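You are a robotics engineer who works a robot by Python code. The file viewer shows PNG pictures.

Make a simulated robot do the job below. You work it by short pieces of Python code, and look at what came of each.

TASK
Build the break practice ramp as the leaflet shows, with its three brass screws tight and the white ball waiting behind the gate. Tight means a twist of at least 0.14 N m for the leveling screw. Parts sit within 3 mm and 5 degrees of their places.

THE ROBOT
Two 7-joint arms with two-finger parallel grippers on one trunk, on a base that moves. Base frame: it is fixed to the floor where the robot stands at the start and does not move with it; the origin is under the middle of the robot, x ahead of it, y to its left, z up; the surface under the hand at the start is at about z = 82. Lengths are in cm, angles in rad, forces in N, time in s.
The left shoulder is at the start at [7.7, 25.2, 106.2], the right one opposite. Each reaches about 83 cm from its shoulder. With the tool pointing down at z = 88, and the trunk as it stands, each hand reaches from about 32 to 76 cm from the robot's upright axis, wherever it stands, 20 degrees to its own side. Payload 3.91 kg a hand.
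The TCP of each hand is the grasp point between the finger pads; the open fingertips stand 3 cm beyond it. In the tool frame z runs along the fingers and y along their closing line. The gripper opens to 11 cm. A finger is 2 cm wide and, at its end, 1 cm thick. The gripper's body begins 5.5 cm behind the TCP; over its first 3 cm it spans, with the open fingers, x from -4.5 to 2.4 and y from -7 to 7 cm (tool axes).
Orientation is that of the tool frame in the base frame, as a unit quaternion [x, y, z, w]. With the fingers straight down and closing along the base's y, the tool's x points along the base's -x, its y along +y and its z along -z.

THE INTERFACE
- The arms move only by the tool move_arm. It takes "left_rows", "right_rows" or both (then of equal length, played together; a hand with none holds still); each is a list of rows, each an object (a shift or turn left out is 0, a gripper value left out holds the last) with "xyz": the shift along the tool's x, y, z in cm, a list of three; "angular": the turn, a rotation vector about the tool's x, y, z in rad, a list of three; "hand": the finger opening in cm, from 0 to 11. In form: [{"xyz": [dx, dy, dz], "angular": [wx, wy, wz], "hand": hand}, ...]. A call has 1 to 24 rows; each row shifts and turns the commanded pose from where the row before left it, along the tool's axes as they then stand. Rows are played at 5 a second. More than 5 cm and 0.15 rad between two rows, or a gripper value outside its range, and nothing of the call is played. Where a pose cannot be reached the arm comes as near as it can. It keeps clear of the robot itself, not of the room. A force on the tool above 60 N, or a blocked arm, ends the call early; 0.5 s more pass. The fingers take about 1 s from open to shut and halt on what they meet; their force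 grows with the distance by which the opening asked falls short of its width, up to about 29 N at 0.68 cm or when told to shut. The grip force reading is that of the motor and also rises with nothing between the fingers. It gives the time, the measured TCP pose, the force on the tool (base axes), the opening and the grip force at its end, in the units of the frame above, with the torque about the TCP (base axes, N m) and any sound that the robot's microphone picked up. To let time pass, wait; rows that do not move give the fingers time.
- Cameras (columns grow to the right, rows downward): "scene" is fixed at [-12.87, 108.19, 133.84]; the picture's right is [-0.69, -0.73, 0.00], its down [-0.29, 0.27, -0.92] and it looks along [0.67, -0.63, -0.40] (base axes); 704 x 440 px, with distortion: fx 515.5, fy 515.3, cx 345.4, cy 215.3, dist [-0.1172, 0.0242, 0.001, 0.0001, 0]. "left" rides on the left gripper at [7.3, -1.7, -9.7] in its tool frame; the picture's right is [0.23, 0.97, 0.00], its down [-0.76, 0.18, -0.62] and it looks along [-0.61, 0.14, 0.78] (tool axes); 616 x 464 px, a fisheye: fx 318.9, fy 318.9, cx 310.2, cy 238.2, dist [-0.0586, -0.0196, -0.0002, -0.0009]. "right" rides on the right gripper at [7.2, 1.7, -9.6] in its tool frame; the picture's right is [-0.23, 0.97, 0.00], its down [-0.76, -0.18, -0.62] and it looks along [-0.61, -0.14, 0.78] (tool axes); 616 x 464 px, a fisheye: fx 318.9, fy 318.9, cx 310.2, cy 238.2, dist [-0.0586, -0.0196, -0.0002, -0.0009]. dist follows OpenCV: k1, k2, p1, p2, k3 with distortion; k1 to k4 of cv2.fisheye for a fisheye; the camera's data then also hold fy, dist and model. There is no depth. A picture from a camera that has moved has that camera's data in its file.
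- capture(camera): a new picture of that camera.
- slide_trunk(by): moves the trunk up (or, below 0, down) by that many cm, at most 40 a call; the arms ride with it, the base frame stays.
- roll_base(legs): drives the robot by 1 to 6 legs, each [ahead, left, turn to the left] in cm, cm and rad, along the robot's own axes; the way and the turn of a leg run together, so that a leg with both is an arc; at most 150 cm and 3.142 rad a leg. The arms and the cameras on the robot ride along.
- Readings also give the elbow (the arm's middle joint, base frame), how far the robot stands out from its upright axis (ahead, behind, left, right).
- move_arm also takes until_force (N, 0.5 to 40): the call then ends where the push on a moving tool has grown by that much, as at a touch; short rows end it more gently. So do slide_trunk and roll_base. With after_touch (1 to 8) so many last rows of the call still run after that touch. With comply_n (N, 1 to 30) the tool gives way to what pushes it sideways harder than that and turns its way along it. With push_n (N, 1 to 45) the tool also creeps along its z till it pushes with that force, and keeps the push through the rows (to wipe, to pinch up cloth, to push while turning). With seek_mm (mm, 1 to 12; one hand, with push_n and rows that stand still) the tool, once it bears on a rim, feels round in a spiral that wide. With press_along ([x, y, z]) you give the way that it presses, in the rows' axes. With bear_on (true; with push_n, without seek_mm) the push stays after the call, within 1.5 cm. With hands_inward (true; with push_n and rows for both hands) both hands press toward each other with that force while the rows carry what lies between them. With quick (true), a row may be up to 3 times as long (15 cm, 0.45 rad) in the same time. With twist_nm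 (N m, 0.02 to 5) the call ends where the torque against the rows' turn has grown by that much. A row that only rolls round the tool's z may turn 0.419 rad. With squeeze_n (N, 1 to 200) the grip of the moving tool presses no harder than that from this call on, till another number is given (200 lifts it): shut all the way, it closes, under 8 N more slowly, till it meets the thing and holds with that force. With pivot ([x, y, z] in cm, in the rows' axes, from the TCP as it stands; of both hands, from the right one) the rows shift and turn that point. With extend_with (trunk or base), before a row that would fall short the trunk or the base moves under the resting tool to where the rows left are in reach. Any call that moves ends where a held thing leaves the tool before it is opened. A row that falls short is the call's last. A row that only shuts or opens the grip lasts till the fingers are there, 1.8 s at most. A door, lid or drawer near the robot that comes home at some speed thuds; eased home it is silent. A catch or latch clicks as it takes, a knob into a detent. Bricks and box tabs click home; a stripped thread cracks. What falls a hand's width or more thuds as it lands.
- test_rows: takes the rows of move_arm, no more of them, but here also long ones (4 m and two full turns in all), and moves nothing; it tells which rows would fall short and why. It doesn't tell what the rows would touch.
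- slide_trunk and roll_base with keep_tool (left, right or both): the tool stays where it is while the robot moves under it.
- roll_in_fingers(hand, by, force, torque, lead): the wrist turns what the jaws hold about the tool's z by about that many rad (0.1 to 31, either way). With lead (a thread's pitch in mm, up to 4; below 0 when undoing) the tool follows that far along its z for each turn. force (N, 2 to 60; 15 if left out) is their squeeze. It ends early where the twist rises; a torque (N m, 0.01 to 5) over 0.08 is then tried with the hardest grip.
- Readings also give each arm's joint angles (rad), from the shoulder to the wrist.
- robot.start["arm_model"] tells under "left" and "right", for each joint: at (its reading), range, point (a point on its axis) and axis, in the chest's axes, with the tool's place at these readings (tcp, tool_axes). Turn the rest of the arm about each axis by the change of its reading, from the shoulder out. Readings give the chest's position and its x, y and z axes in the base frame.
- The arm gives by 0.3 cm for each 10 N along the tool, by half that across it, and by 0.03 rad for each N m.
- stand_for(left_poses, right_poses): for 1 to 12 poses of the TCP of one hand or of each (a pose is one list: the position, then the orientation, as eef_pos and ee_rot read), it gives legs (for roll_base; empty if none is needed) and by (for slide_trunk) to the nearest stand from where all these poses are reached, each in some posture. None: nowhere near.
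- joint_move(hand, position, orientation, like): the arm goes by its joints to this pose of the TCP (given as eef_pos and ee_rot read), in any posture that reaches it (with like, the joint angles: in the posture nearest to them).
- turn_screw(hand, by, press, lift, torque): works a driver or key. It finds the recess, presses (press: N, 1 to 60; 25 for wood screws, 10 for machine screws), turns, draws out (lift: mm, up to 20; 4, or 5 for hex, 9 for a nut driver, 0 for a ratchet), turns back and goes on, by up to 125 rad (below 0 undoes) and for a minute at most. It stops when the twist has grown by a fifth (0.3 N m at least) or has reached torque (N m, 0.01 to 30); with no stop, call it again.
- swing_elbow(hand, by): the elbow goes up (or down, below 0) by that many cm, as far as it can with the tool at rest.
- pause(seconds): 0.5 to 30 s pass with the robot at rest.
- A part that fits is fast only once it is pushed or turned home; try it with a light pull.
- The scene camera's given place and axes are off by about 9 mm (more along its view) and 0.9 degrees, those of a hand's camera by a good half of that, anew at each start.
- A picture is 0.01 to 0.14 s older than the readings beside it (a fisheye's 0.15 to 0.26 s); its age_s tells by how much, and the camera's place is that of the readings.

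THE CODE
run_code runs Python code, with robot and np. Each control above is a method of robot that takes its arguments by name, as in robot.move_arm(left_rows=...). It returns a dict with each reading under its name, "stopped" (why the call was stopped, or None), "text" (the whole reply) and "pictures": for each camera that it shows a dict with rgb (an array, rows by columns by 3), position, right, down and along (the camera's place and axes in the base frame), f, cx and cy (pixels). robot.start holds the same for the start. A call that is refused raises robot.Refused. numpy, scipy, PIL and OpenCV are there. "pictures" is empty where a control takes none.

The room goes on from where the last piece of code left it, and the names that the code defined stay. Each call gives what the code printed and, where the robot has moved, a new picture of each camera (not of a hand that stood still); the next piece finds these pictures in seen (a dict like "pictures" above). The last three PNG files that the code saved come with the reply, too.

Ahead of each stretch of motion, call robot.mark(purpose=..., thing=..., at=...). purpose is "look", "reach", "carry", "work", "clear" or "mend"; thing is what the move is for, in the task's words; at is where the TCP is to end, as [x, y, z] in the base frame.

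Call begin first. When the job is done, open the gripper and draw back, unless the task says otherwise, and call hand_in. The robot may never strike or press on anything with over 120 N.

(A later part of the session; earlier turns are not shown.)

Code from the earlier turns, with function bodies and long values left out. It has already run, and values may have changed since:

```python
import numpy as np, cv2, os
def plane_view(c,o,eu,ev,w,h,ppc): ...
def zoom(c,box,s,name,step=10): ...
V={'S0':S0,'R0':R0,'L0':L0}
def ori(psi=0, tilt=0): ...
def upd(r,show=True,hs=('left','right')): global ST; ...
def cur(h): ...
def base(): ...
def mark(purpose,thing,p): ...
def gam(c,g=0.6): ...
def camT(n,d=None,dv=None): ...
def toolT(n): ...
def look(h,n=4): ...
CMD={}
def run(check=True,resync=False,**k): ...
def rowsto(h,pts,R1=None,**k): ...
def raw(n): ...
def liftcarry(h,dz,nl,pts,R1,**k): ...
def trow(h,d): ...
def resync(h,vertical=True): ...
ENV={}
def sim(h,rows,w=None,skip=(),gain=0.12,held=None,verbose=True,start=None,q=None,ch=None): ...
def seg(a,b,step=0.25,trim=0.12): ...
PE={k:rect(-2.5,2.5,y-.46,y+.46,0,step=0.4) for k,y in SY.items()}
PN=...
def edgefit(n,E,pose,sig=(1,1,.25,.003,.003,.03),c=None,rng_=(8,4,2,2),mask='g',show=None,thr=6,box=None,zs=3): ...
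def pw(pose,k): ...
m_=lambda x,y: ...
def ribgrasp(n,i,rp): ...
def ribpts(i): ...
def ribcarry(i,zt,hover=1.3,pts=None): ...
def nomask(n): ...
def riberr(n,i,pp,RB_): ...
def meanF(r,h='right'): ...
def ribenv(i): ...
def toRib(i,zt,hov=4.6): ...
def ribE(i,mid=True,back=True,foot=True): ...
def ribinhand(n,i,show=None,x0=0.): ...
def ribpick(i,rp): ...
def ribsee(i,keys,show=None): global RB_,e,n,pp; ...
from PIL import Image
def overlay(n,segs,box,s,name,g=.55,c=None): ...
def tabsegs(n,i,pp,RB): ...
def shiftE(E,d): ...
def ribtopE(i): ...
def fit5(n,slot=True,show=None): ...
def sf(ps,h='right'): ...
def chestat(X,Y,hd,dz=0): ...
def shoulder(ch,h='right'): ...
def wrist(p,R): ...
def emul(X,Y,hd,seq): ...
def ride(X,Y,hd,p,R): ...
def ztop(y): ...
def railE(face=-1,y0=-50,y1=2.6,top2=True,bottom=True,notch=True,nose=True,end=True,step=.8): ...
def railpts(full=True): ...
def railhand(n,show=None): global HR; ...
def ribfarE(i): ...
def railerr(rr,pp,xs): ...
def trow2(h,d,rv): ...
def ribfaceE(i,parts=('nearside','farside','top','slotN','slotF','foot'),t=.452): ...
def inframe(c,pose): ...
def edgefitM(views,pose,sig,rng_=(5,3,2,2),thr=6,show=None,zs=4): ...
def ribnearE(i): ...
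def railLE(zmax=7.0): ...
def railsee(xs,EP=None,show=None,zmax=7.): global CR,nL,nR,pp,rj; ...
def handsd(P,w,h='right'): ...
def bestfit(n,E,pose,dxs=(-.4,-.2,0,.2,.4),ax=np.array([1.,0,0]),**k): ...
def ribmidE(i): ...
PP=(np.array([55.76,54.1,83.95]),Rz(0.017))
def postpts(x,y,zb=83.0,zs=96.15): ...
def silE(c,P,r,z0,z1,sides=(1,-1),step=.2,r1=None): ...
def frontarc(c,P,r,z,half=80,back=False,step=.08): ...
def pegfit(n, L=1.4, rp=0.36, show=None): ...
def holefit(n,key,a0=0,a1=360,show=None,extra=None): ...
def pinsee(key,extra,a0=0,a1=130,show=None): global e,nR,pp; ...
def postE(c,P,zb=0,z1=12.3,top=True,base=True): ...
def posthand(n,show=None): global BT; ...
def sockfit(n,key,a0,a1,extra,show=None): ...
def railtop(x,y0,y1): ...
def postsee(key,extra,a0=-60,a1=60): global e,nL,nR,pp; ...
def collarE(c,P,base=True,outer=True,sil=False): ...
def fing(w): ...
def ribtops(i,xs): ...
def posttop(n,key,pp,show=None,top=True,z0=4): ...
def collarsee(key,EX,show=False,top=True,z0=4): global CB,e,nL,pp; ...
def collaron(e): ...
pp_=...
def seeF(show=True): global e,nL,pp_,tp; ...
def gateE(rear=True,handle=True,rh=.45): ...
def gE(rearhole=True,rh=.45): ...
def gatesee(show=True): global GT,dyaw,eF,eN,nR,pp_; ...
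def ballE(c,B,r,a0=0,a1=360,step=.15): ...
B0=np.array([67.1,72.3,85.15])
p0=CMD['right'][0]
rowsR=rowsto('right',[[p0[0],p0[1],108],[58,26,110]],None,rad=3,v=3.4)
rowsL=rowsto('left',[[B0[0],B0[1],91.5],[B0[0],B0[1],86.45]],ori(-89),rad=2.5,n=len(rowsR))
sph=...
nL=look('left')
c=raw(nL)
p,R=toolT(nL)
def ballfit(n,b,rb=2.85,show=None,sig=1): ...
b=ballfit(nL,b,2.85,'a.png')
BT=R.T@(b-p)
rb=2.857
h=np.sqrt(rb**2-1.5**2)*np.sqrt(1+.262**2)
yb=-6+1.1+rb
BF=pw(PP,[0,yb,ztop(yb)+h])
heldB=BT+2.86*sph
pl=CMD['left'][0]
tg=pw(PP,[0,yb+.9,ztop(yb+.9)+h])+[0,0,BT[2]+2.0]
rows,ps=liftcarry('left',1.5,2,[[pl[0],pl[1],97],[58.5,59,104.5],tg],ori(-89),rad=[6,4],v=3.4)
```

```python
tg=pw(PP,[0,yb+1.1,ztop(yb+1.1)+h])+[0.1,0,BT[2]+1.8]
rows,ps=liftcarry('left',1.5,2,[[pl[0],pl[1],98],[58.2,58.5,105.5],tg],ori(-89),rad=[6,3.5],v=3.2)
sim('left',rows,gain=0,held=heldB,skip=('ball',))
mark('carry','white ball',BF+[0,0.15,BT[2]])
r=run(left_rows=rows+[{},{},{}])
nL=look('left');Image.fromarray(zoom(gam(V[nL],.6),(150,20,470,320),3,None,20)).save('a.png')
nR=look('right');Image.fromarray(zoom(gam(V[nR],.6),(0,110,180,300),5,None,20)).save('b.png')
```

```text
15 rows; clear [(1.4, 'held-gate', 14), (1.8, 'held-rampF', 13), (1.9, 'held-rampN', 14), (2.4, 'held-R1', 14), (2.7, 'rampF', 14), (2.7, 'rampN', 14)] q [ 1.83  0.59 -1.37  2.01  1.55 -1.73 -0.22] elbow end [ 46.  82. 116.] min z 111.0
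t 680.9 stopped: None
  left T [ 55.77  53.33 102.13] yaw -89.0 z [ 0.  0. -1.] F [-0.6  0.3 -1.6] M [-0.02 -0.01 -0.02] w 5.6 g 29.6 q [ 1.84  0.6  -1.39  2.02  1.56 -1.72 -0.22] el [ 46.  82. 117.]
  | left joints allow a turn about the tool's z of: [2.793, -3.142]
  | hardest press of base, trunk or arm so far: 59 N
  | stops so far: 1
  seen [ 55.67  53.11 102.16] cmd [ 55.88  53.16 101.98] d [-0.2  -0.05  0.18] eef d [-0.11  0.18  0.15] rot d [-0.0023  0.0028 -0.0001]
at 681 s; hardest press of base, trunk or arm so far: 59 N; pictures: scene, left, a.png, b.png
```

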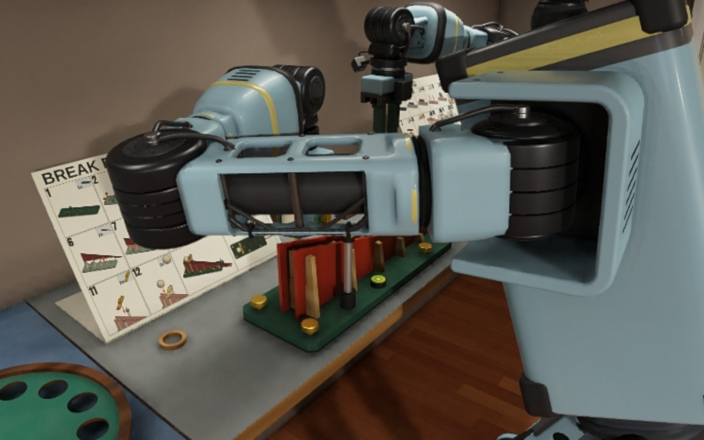

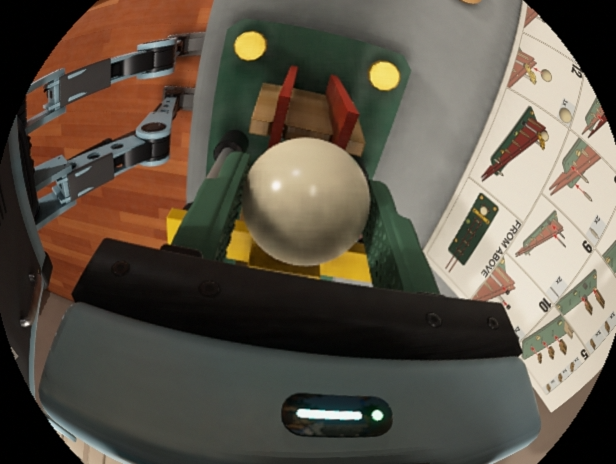

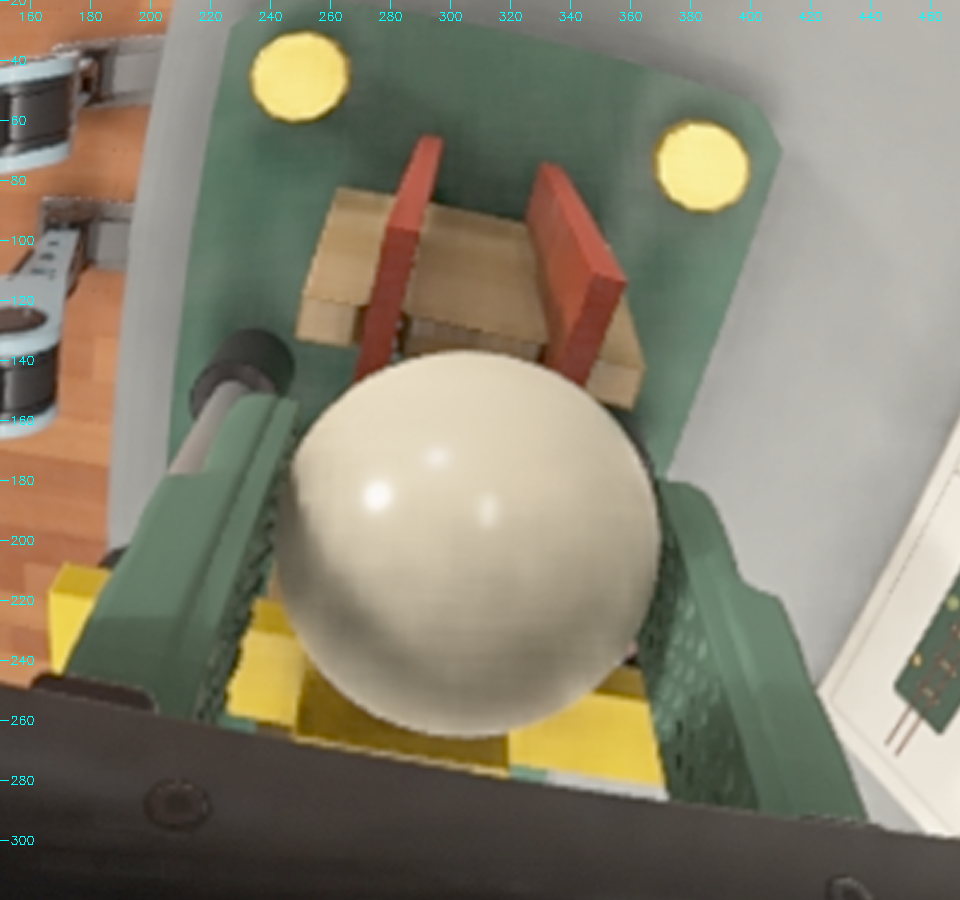

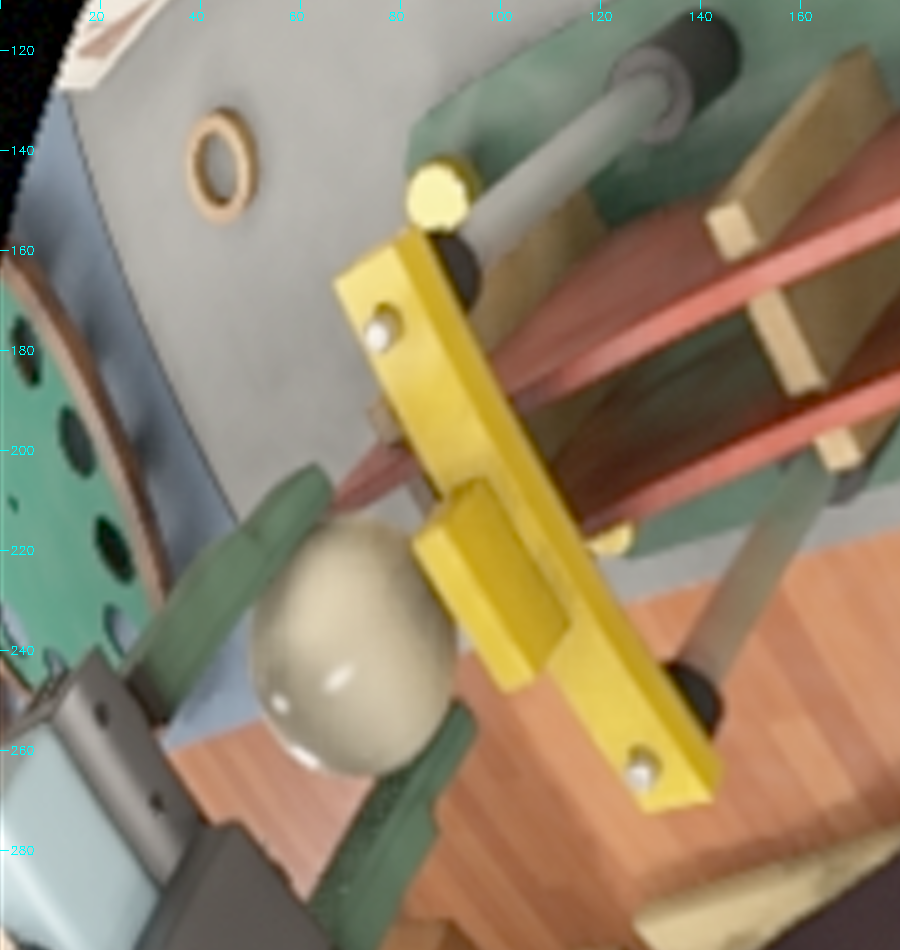

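```python
f2=PE['far'];f2=f2[f2[:,1]>-8];n2=PE['near'];n2=n2[n2[:,1]>-12]
EXB=np.vstack([f2,n2,PE['left'],railtop(1.8,2.4,0.8),railtop(-1.8,2.4,0.8),seg([1.5,2.6,12.6],[1.5,2.6,1],.7),seg([2.1,2.6,12.6],[2.1,2.6,1],.7),seg([-1.5,2.6,12.6],[-1.5,2.6,1],.7),seg([-2.1,2.6,12.6],[-2.1,2.6,1],.7),
  seg([1.55,2.6,ztop(2.6)],[2.05,2.6,ztop(2.6)],.1),seg([-1.55,2.6,ztop(2.6)],[-2.05,2.6,ztop(2.6)],.1),ribtops(1,[(-3.2,-2.4),(2.6,3.2)])])
def ballsee(show=True):
    global nL,pp_,BT,eb,bp
    nL=look('left');p,R=toolT(nL)
    b=ballfit(nL,p+R@BT,2.85,None,.3);BT=R.T@(b-p)
    pp_=edgefit(nL,EXB,PP,sig=(.5,.5,.2,.004,.004,.006),rng_=(6,4,3,2,2),mask=nomask(nL),show='a.png' if show else None,zs=4,thr=4)
    bp=pp_[1].T@(b-pp_[0]);eb=pw(pp_,[0,yb,ztop(yb)+h])-b;print('BT',BT.round(2),'ball in plate',bp.round(2),'to rest',eb.round(2))
ballsee()
c=inframe(raw(nL),pp_)
overlay(nL,[(seg([-7.2,-4.9,14.7],[7.2,-4.9,14.7],.2),(0,255,255)),(seg([-7.2,-4.9,13.9],[7.2,-4.9,13.9],.2),(255,0,255)),(seg([-7.2,-7.1,14.7],[7.2,-7.1,14.7],.2),(0,0,255)),(seg([-7.2,-4.9,14.7],[-7.2,-7.1,14.7],.2),(0,0,255))],(150,190,400,300),4,'b.png',c=c);
```

```text
fit L222 n 73 med 0.15 in 0.93 o [ 55.67  52.96 100.63] rot [-0.  0. -0.] sd [0.01  0.013 0.021] [0.0001 0.0001 0.0001]
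fit L222 n 73 med 0.15 in 0.93 o [ 55.67  52.96 100.63] rot [-0.  0. -0.] sd [0.01  0.013 0.021] [0.0001 0.0001 0.0001]
fit L222 n 128 med 0.24 in 0.89 o [55.42 53.93 83.93] rot [-0.002   0.0045  0.0133] sd [0.013 0.021 0.052] [0.002  0.0015 0.0028]
BT [-0.15  0.    1.53] ball in plate [ 0.17 -1.01 16.69] to rest [-0.16 -1.04 -2.29]
at 681 s; hardest press of base, trunk or arm so far: 59 N; pictures: a.png, b.png
```

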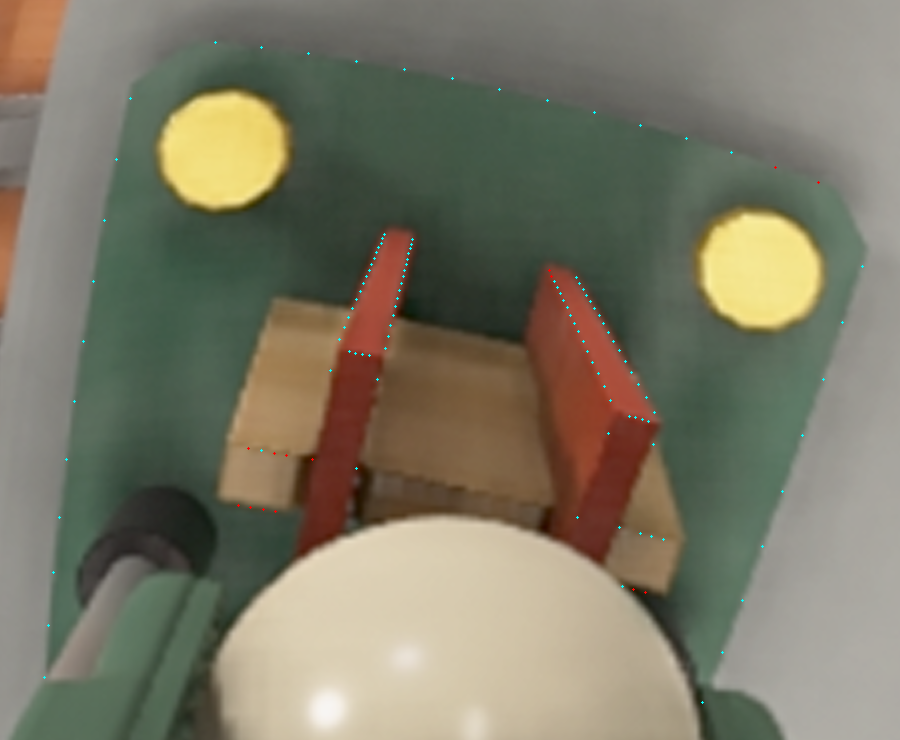

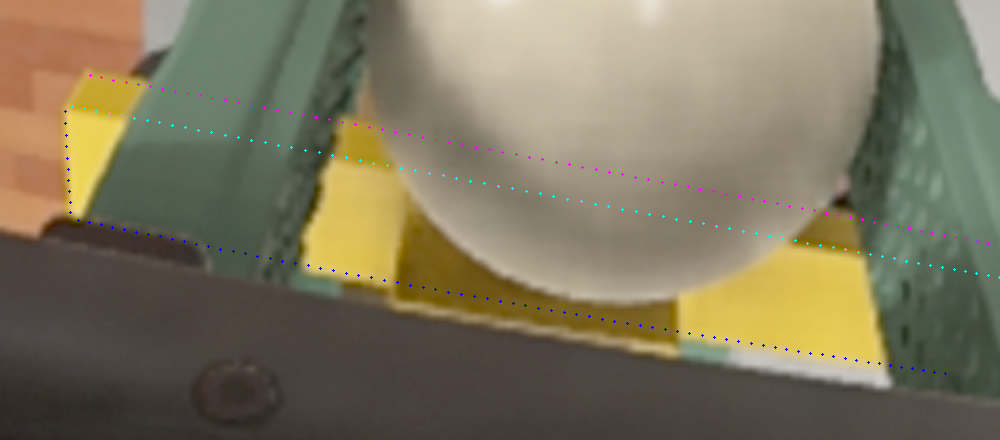

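```python
d=np.array([eb[0]*.8,eb[1]+0.2,0])
fl=[.35,.35,.22,.08];dz=[-.35,-.5,-.5,-.35]
rows=[trow('left',[d[0]*a,d[1]*a,z]) for a,z in zip(fl,dz)]+[trow('left',[0,0,z]) for z in(-.22,-.18,-.15,-.13,-.12,-.12,-.12)]+[{}]*2
z0=cur('left')[0][2]
r=run(left_rows=rows,until_force=3,check=False);print('travel',z0-cur('left')[0][2])
ballsee()
```

```text
t 683.5 stopped: stopped in row 10 (left hand): the force on the tool changed by as much as was asked; the commanded pose now lies on the row's line, as far along as the tool got
  left T [55.71 52.44 99.82] yaw -89.0 z [ 0.     0.003 -1.   ] F [-0.3 -0.7 -1. ] M [-0.01  0.02 -0.02] w 5.6 g 28.9 q [ 1.8   0.58 -1.41  2.01  1.5  -1.69 -0.2 ] el [ 46.  82. 115.]
  | left joints allow a turn about the tool's z of: [2.793, -3.142]
  | hardest press of base, trunk or arm so far: 59 N
  | stops so far: 1
  | stopped in row 10 (left hand): the force on the tool changed by as much as was asked; the commanded pose now lies on the row's line, as far along as the tool got
  seen [55.7  52.28 99.71] cmd [55.75 52.32 99.24] d [-0.05 -0.04  0.47] eef d [-0.03  0.12  0.58] rot d [-0.0015  0.0024  0.0021]
travel 2.3100000000000023
fit L223 n 73 med 0.12 in 0.99 o [55.7  52.14 98.19] rot [ 0. -0.  0.] sd [0.009 0.012 0.02 ] [0.0001 0.0001 0.0001]
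fit L223 n 73 med 0.12 in 0.99 o [55.7  52.14 98.19] rot [ 0.  0. -0.] sd [0.009 0.012 0.02 ] [0.0001 0.0001 0.0001]
fit L223 n 127 med 0.14 in 0.83 o [55.57 54.01 83.8 ] rot [-0.0028  0.0043  0.0164] sd [0.013 0.018 0.046] [0.0019 0.0014 0.0026]
BT [-0.14  0.    1.52] ball in plate [ 0.03 -1.92 14.38] to rest [-0.03 -0.13  0.02]
at 684 s; hardest press of base, trunk or arm so far: 59 N; pictures: scene, left, a.png
```

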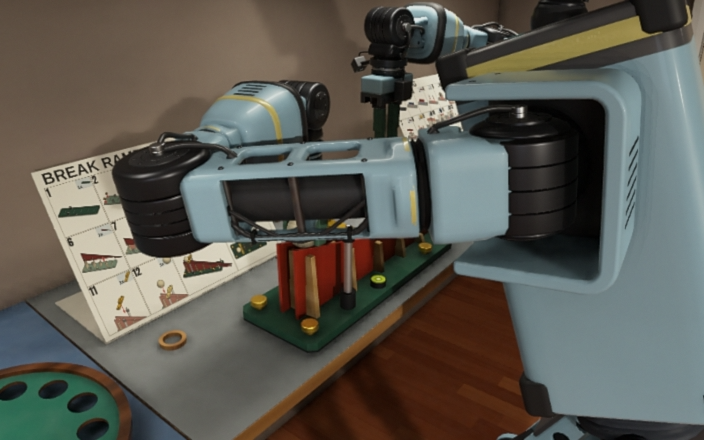

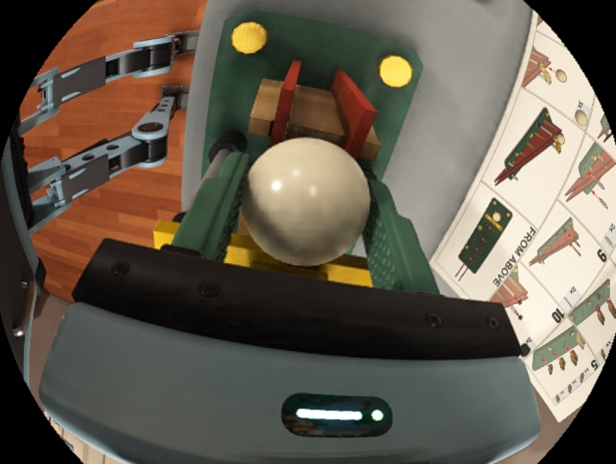

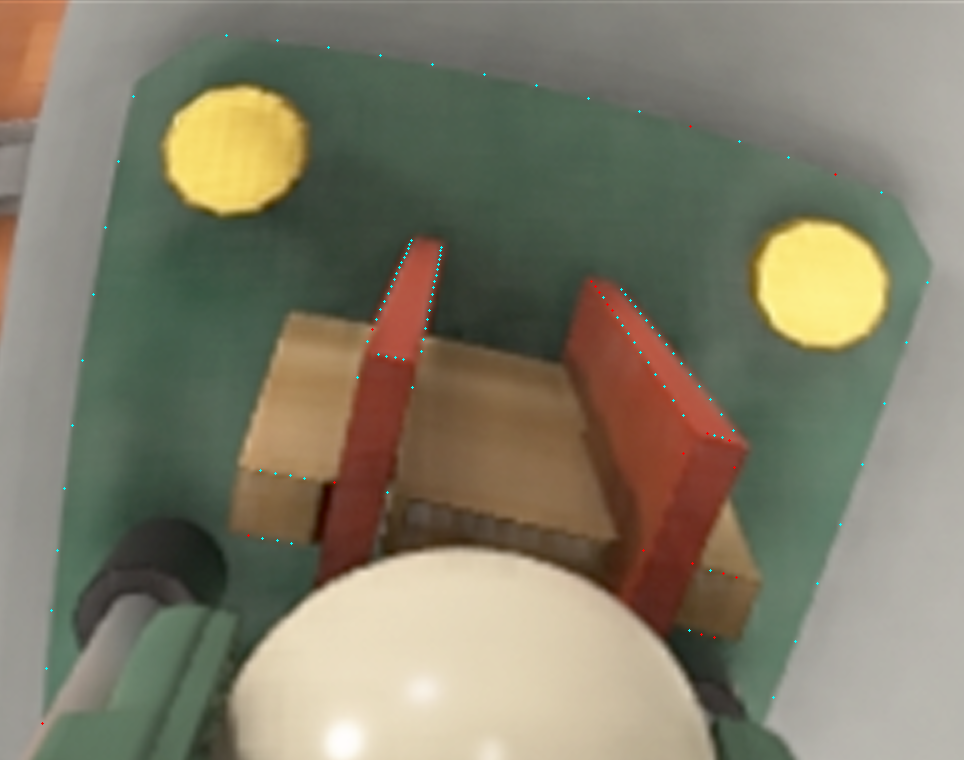

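```python
pl=CMD['left'][0]
mark('clear','white ball',[55,61,112])
ENV['ball']=BF+2.86*sph
rows=rowsto('left',[[pl[0],pl[1]+.2,108],[55,61,112]],None,rad=3,v=3.2)
sim('left',rows,gain=0,w=7.4)
r=run(left_rows=[{'hand':7.4}],check=False)
ballsee(False)
```

```text
7 rows; clear [(0.8, 'ball', 0), (2.2, 'gate', 0), (2.4, 'postN', 0), (2.8, 'R1', 0), (2.8, 'rampF', 0), (2.9, 'rampN', 0)] q [ 1.99  0.79 -1.24  2.03  1.77 -1.88 -0.35] elbow end [ 42.  87. 121.] min z 116.0
t 684.1 stopped: None
  left T [55.71 52.44 99.81] yaw -89.0 z [ 0.     0.003 -1.   ] F [ 1.1 -0.1  0.5] M [ 0.02 -0.    0.02] w 7.42 g 0.0 q [ 1.8   0.58 -1.41  2.01  1.5  -1.69 -0.2 ] el [ 46.  82. 115.]
  | left joints allow a turn about the tool's z of: [2.793, -3.142]
  | hardest press of base, trunk or arm so far: 59 N
  | stops so far: 1
  seen [55.71 52.29 99.7 ] cmd [55.71 52.36 99.77] d [ 0.   -0.07 -0.06] eef d [0.01 0.08 0.04] rot d [-0.0015  0.0023  0.0022]
fit L224 n 73 med 0.12 in 0.99 o [55.7  51.77 98.09] rot [ 0.  0. -0.] sd [0.009 0.013 0.02 ] [0.0001 0.0001 0.0001]
fit L224 n 73 med 0.12 in 0.99 o [55.7  51.77 98.09] rot [-0.  0. -0.] sd [0.01  0.013 0.02 ] [0.0001 0.0001 0.0001]
fit L224 n 128 med 0.19 in 0.83 o [55.58 54.01 83.82] rot [-0.003   0.0037  0.0161] sd [0.013 0.018 0.047] [0.0019 0.0014 0.0027]
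BT [-0.52 -0.02  1.61] ball in plate [ 0.03 -2.29 14.26] to rest [-0.04  0.24  0.13]
at 684 s; hardest press of base, trunk or arm so far: 59 N; pictures: scene, left
```

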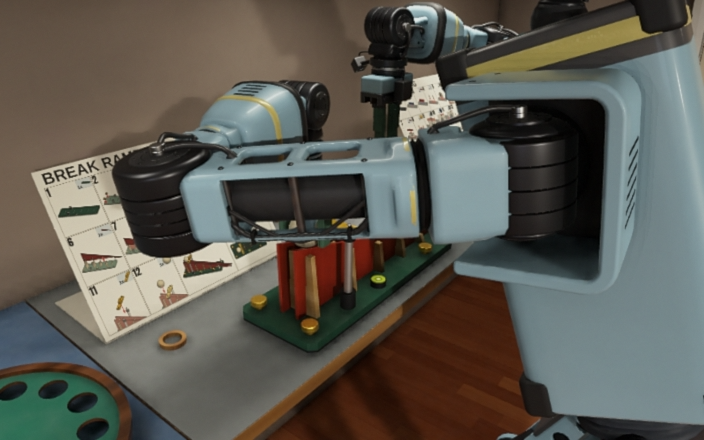

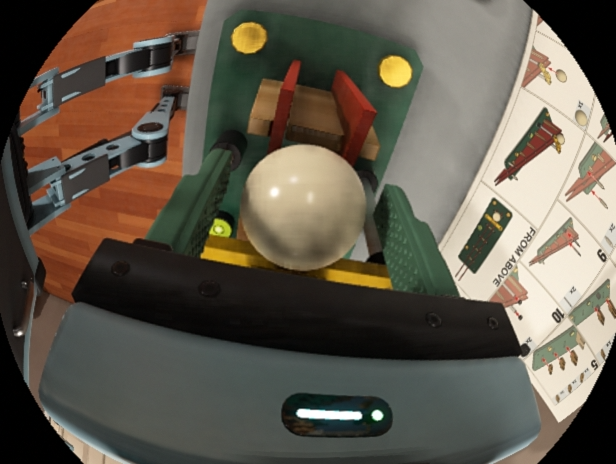

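```python
r=run(left_rows=rows+[{},{},{}])
nL=look('left');nR=look('right')
Image.fromarray(zoom(gam(V[nL],.7),(190,100,420,300),4.5,None,0)).save('a.png')
Image.fromarray(zoom(gam(V[nR],.7),(20,10,520,290),2.6,None,0)).save('b.png')
```

```text
t 686.2 stopped: None
  left T [ 55.28  60.86 112.1 ] yaw -89.0 z [ 0.  0. -1.] F [ 0.5  0.4 -0.1] M [-0.04 -0.    0.06] w 7.42 g 0.1 q [ 2.08  0.8  -1.35  2.02  1.8  -1.81 -0.37] el [ 41.  87. 123.]
  | left joints allow a turn about the tool's z of: [2.618, -3.491]
  | hardest press of base, trunk or arm so far: 59 N
  | stops so far: 1
  seen [ 55.13  60.91 111.91] cmd [ 55.  61. 112.] d [ 0.13 -0.09 -0.09] eef d [ 0.28 -0.14  0.1 ] rot d [0.0003 0.0012 0.0006]
at 686 s; hardest press of base, trunk or arm so far: 59 N; pictures: scene, left, a.png, b.png
```

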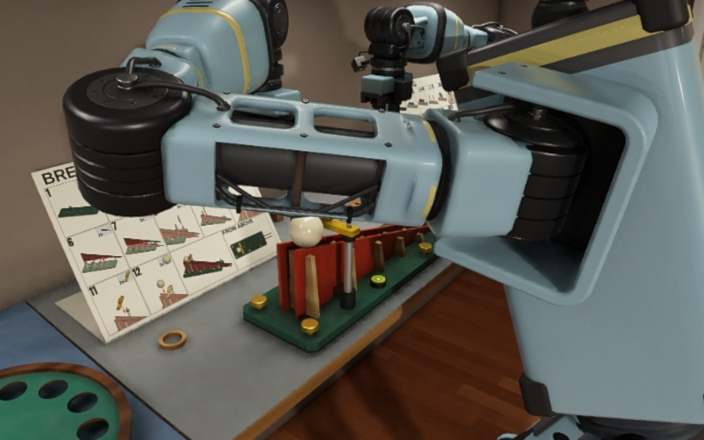

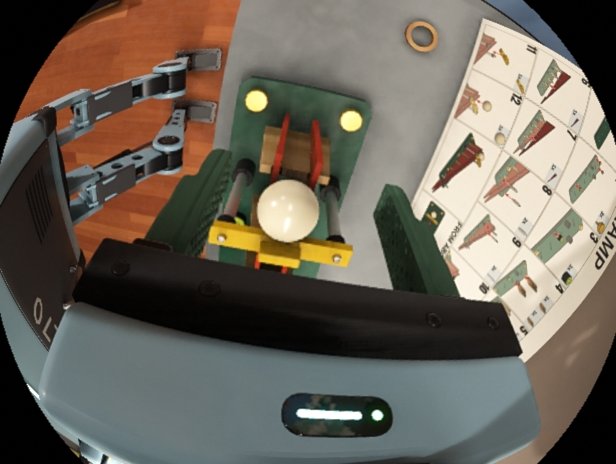

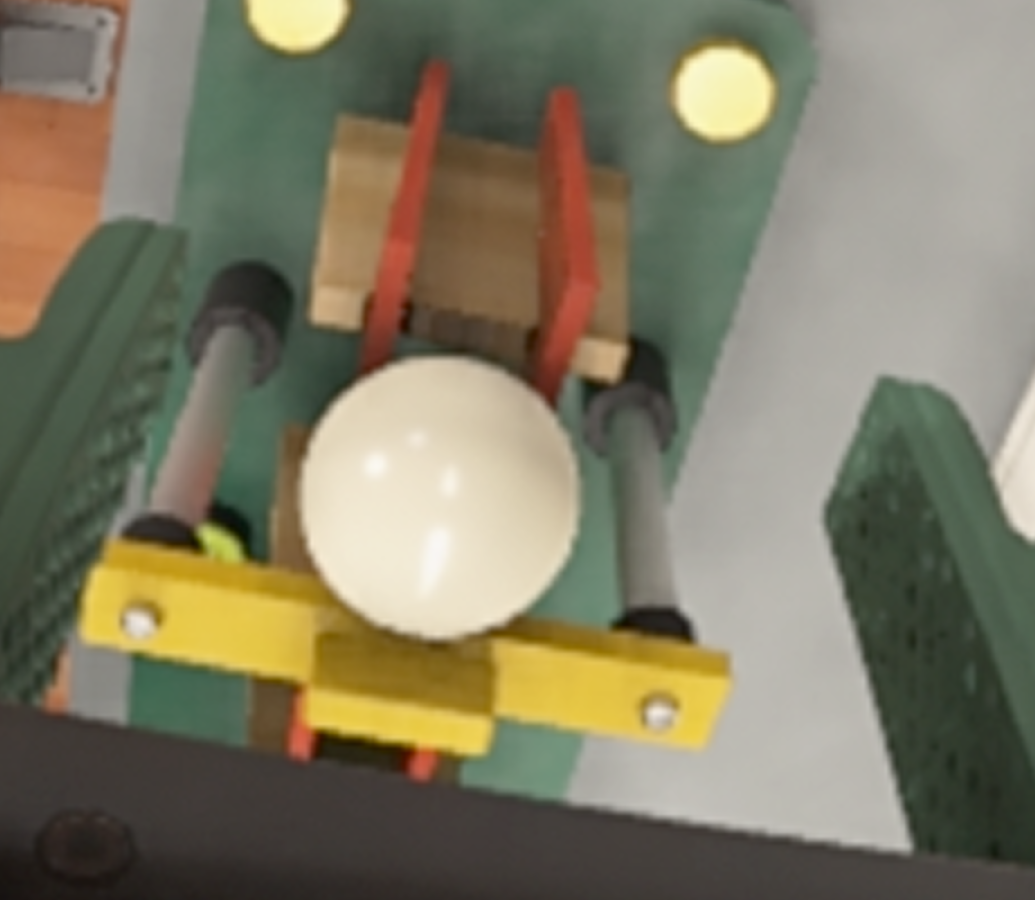

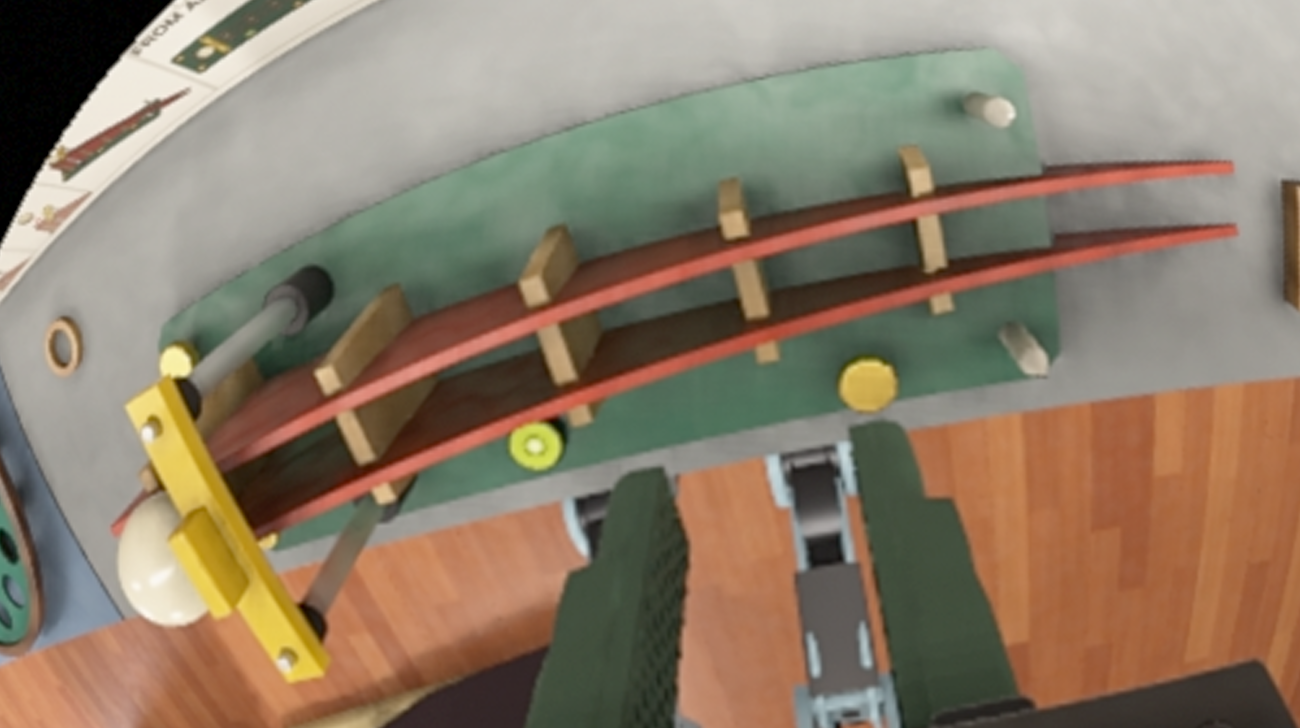

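```python
EXB2=np.vstack([f2[f2[:,1]>-6],n2[n2[:,1]>-6],PE['left'],railtop(1.8,2.4,0.8),railtop(-1.8,2.4,0.8),seg([1.5,2.6,12.6],[1.5,2.6,1],.7),seg([2.1,2.6,12.6],[2.1,2.6,1],.7),seg([-1.5,2.6,12.6],[-1.5,2.6,1],.7),seg([-2.1,2.6,12.6],[-2.1,2.6,1],.7),ribtops(1,[(-3.2,-2.4),(2.6,3.2)])])
pp_=edgefit(nL,EXB2,PP,sig=(.5,.5,.1,.004,.004,.006),rng_=(5,4,3,2,2),mask=nomask(nL),thr=4)
c=inframe(raw(nL),pp_)
Eg=np.vstack([seg([s*3,1.1,0],[s*7.1,1.1,0],.2) for s in(1,-1)]+[seg([s*2.6,-1.1,0],[s*7.1,-1.1,0],.2) for s in(1,-1)]+[seg([s*3,1.1,-.8],[s*7.1,1.1,-.8],.2) for s in(1,-1)]+[seg([s*7.2,-1,0],[s*7.2,1,0],.15) for s in(1,-1)])
g=edgefit(nL,Eg,(np.array([0,-6.1,14.7]),np.eye(3)),sig=(.3,.3,.05,.01,.01,.02),rng_=(3,2,2),mask=nomask(nL),thr=3,c=c,show='a.png',zs=6)
bq=ballfit(nL,BF,2.85);print('ball',pp_[1].T@(bq-pp_[0]))
fr2=PE['far'];nr2=PE['near'];nr2=nr2[(nr2[:,1]<-12)&(nr2[:,1]>-28)]
ER=np.vstack([fr2,nr2,PE['right'][np.abs(PE['right'][:,0])>3],railtop(1.8,-9,-38),railtop(-1.8,-9,-38)]+[ribtops(i,[(2.3,3.2),(-1.2,1.0)]) for i in(2,3,4,5)])
pr=edgefit(nR,ER,PP,sig=(.5,.5,.2,.004,.004,.006),rng_=(5,4,3,2,2),mask=nomask(nR),thr=4,show='b.png',zs=3)
cr=inframe(raw(nR),pr)
Er=np.vstack([seg([s*3,1.1,0],[s*7.1,1.1,0],.2) for s in(1,-1)]+[seg([-7.1,-1.1,0],[7.1,-1.1,0],.2)]+[seg([s*7.2,-1,0],[s*7.2,1,0],.15) for s in(1,-1)]+[seg([-4,-1.1,-.8],[4,-1.1,-.8],.2)])
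g2=edgefit(nR,Er,(np.array([0,-6.1,14.7]),np.eye(3)),sig=(.3,.3,.05,.01,.01,.02),rng_=(3,2,2),mask=nomask(nR),thr=3,c=cr)
o=np.array([90.7,80,108.4]);ev=np.array([75.3-90.7,0,82-108.4]);Lh=np.linalg.norm(ev);ev/=Lh
Image.fromarray(plane_view(camT(nL),o,[0,-1,0],ev,42,Lh,32)).save('c.png')
```

```text
fit L225 n 116 med 0.13 in 0.94 o [55.49 54.23 83.88] rot [-0.0038  0.0034  0.0174] sd [0.02  0.033 0.071] [0.003  0.0021 0.0038]
fit L225 n 150 med 0.25 in 0.71 o [ 0.03 -6.37 14.71] rot [ 0.0005  0.0023 -0.0003] sd [0.029 0.036 0.04 ] [0.0081 0.0088 0.0076]
fit L225 n 73 med 0.12 in 1.00 o [55.58 52.   98.16] rot [-0. -0.  0.] sd [0.019 0.052 0.079] [0.0001 0.0001 0.0001]
fit L225 n 73 med 0.12 in 1.00 o [55.58 52.   98.16] rot [0. 0. 0.] sd [0.019 0.052 0.08 ] [0.0001 0.0001 0.0001]
ball [ 5.13636283e-03 -2.28721240e+00  1.42716497e+01]
fit R226 n 337 med 0.25 in 0.96 o [55.77 54.12 83.99] rot [-0.0001 -0.0001  0.0156] sd [0.036 0.012 0.063] [0.0023 0.0023 0.0012]
fit R226 n 176 med 0.37 in 0.77 o [-0.12 -6.27 14.73] rot [0.0109 0.0022 0.0078] sd [0.024 0.049 0.044] [0.0085 0.0059 0.0068]
at 686 s; hardest press of base, trunk or arm so far: 59 N; pictures: a.png, b.png, c.png
```

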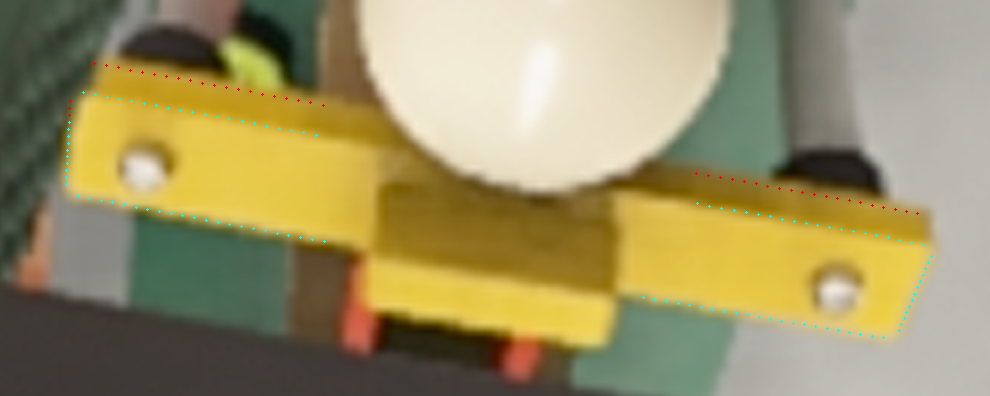

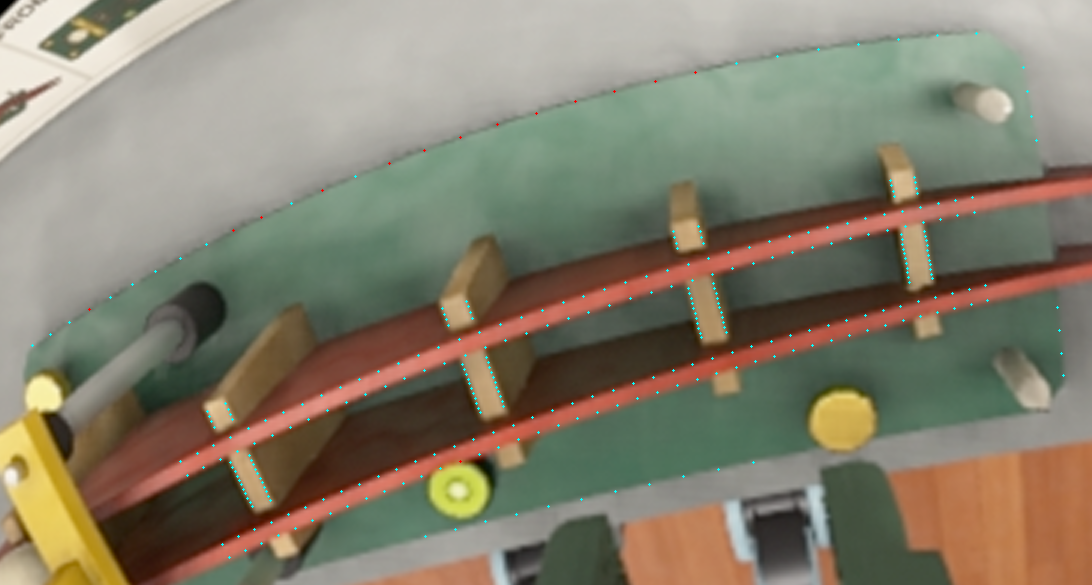

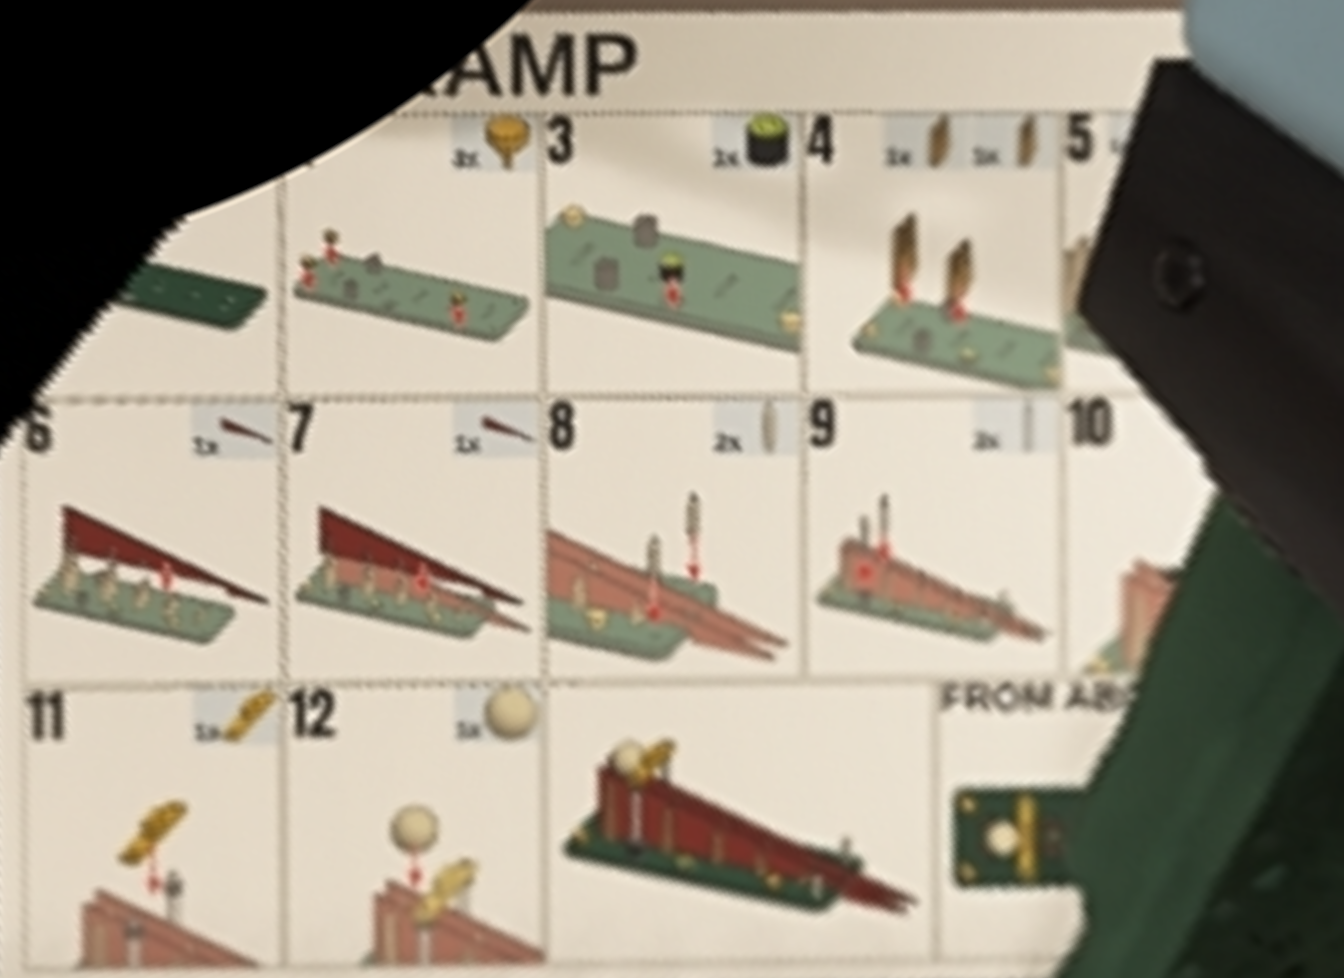

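```python
print([k for k in V.keys()][-12:])
res={}
for n in ['R221',nR]:
    pr=edgefit(n,ER,PP,sig=(.5,.5,.2,.004,.004,.006),rng_=(5,4,3,2,2),mask=nomask(n),thr=4)
    cr=inframe(raw(n),pr)
    res[n]=edgefit(n,Er,(np.array([0,-6.1,14.7]),np.eye(3)),sig=(.3,.3,.002,.002,.002,.02),rng_=(3,2,2),mask=nomask(n),thr=3,c=cr)
    for key in('kF','kN'):
        P=np.array([PN[key][0],PN[key][1],0.])
        E=silE(cr,P,.7,4.5 if key=='kF' else 5.5,11,step=.25)
        o=edgefit(n,E,(P,np.eye(3)),sig=(.03,.03,.001,.02,.02,1e-4),rng_=(3,2,2),mask=nomask(n),c=cr,thr=2)
for n in ['L222','L223','L224']:
    pq=edgefit(n,EXB,PP,sig=(.5,.5,.2,.004,.004,.006),rng_=(6,4,3,2,2),mask=nomask(n),thr=4)
    cq=inframe(raw(n),pq)
    overlay(n,[(seg([-7.2,-4.9,14.7],[7.2,-4.9,14.7],.2),(0,255,255)),(seg([-7.2,-4.9,13.9],[7.2,-4.9,13.9],.2),(255,0,255))],(140,200,410,305),4,{'L222':'x.png','L223':'b.png','L224':'c.png'}[n],c=cq)
a=zoom(gam(V['R221'],.7),(55,105,165,285),5,None,10);b_=zoom(gam(V[nR],.7),(55,105,165,285),5,None,10)
Image.fromarray(np.hstack([a,b_])).save('a.png')
```

```text
['R215', 'R216', 'L217', 'L218', 'L219', 'L220', 'R221', 'L222', 'L223', 'L224', 'L225', 'R226']
fit R221 n 337 med 0.14 in 0.96 o [55.72 54.11 83.94] rot [-0.0012 -0.0006  0.0166] sd [0.037 0.012 0.063] [0.0023 0.0023 0.0012]
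fit R221 n 176 med 0.37 in 0.81 o [-0.08 -5.91 14.7 ] rot [0.0004 0.0008 0.0007] sd [0.025 0.015 0.002] [0.002  0.0019 0.0039]
fit R221 n 52 med 0.12 in 0.92 o [ 5.8 -6.  -0. ] rot [ 0.0017 -0.0045  0.    ] sd [0.027 0.03  0.001] [0.019  0.005  0.0001]
fit R221 n 44 med 0.13 in 1.00 o [-5.8 -6.  -0. ] rot [-0.0017 -0.0056 -0.    ] sd [0.029 0.029 0.001] [0.0163 0.0112 0.0001]
fit R226 n 337 med 0.25 in 0.96 o [55.77 54.12 83.99] rot [-0.0001 -0.0001  0.0156] sd [0.036 0.012 0.063] [0.0023 0.0023 0.0012]
fit R226 n 176 med 0.38 in 0.69 o [-0.13 -6.25 14.7 ] rot [0.0004 0.0005 0.006 ] sd [0.021 0.016 0.002] [0.002  0.0019 0.0039]
fit R226 n 52 med 0.14 in 0.90 o [ 5.79 -6.   -0.  ] rot [ 0.0055 -0.0107  0.    ] sd [0.027 0.03  0.001] [0.019  0.0052 0.0001]
fit R226 n 44 med 0.12 in 1.00 o [-5.81 -6.   -0.  ] rot [ 0.0054 -0.0151 -0.    ] sd [0.029 0.029 0.001] [0.0162 0.0114 0.0001]
fit L222 n 128 med 0.24 in 0.89 o [55.42 53.93 83.93] rot [-0.002   0.0045  0.0133] sd [0.013 0.021 0.052] [0.002  0.0015 0.0028]
fit L223 n 127 med 0.14 in 0.83 o [55.57 54.01 83.8 ] rot [-0.0028  0.0043  0.0164] sd [0.013 0.018 0.046] [0.0019 0.0014 0.0026]
fit L224 n 128 med 0.19 in 0.83 o [55.58 54.01 83.82] rot [-0.003   0.0037  0.0161] sd [0.013 0.018 0.047] [0.0019 0.0014 0.0027]
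at 686 s; hardest press of base, trunk or arm so far: 59 N; pictures: b.png, c.png, a.png
```

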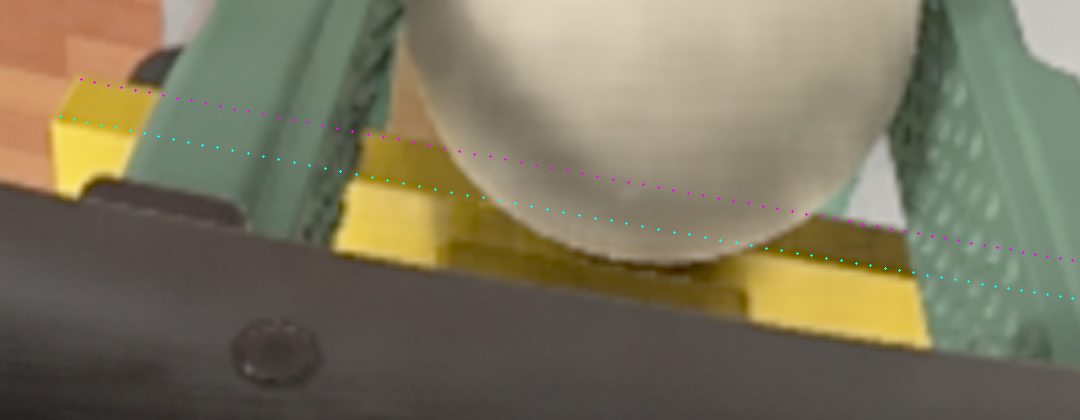

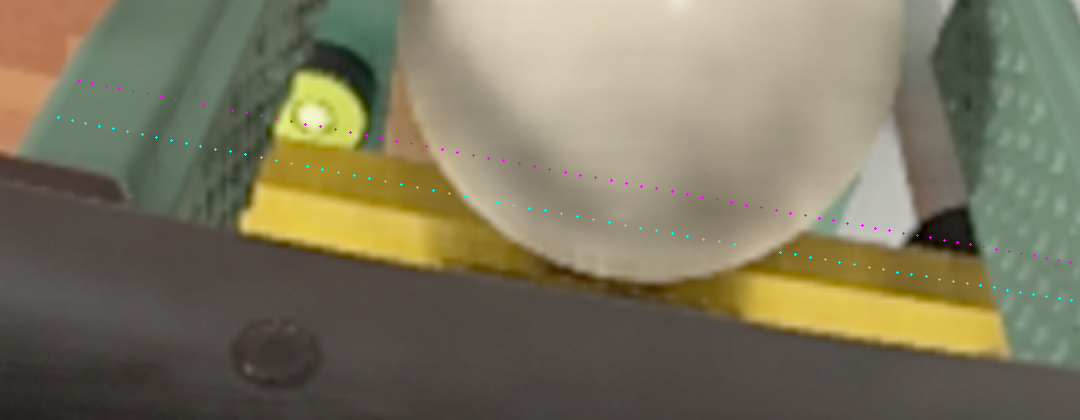

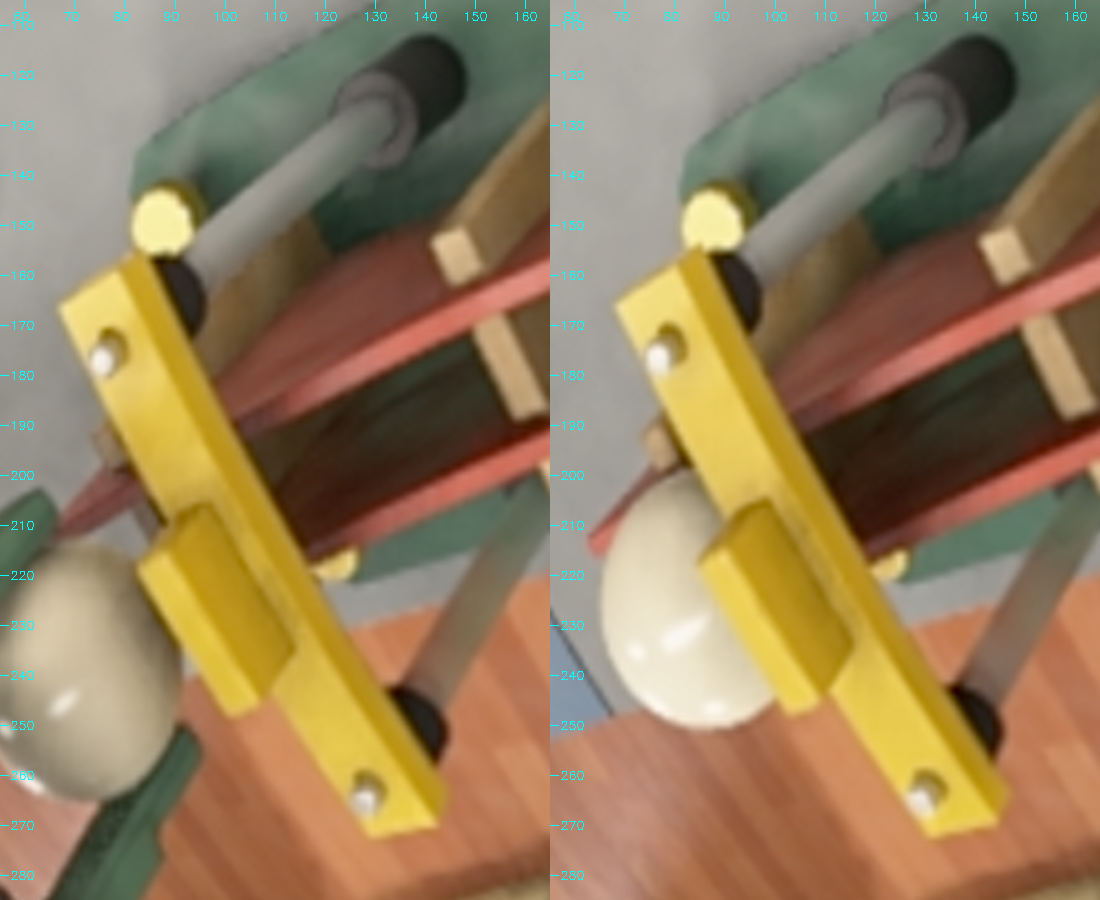

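```python
r=upd(robot.pause(seconds=3))
n2_=look('left');b2=ballfit(n2_,BF,2.85)
pq=edgefit(n2_,EXB2,PP,sig=(.5,.5,.1,.004,.004,.006),rng_=(5,4,3,2,2),mask=nomask(n2_),thr=4)
print('ball in plate',(pq[1].T@(b2-pq[0])).round(2))
Image.fromarray(V[n2_]['rgb']).save('a.png');n3=look('right');Image.fromarray(V[n3]['rgb']).save('b.png')
```

```text
t 689.2 stopped: None
  left T [ 55.28  60.84 112.09] yaw -89.0 z [ 0.  0. -1.] F [-0.3  0.   0.7] M [ 0.03 -0.01  0.  ] w 7.42 g 0.1 q [ 2.08  0.8  -1.35  2.02  1.8  -1.81 -0.37] el [ 41.  87. 123.]
  right T [ 58.09  25.96 109.93] yaw -179.0 z [ 0.     0.002 -1.   ] F [ 0.8 -0.7 -0.1] M [ 0.   -0.04  0.  ] w 3.38 g 0.1 q [ 2.08  0.69 -1.43  2.   -1.37  1.74  1.39] el [ 50.  -3. 124.]
  | hardest press of base, trunk or arm so far: 59 N
  | stops so far: 1
fit L227 n 73 med 0.12 in 1.00 o [55.58 51.98 98.19] rot [ 0. -0.  0.] sd [0.019 0.051 0.077] [0.0001 0.0001 0.0001]
fit L227 n 73 med 0.12 in 1.00 o [55.58 51.98 98.19] rot [ 0.  0. -0.] sd [0.019 0.051 0.077] [0.0001 0.0001 0.0001]
fit L227 n 116 med 0.24 in 0.92 o [55.49 54.19 83.88] rot [-0.0039  0.0034  0.0171] sd [0.021 0.034 0.072] [0.003  0.0021 0.0038]
ball in plate [ 1.00e-02 -2.26e+00  1.43e+01]
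at 689 s; hardest press of base, trunk or arm so far: 59 N; pictures: scene, a.png, b.png
```

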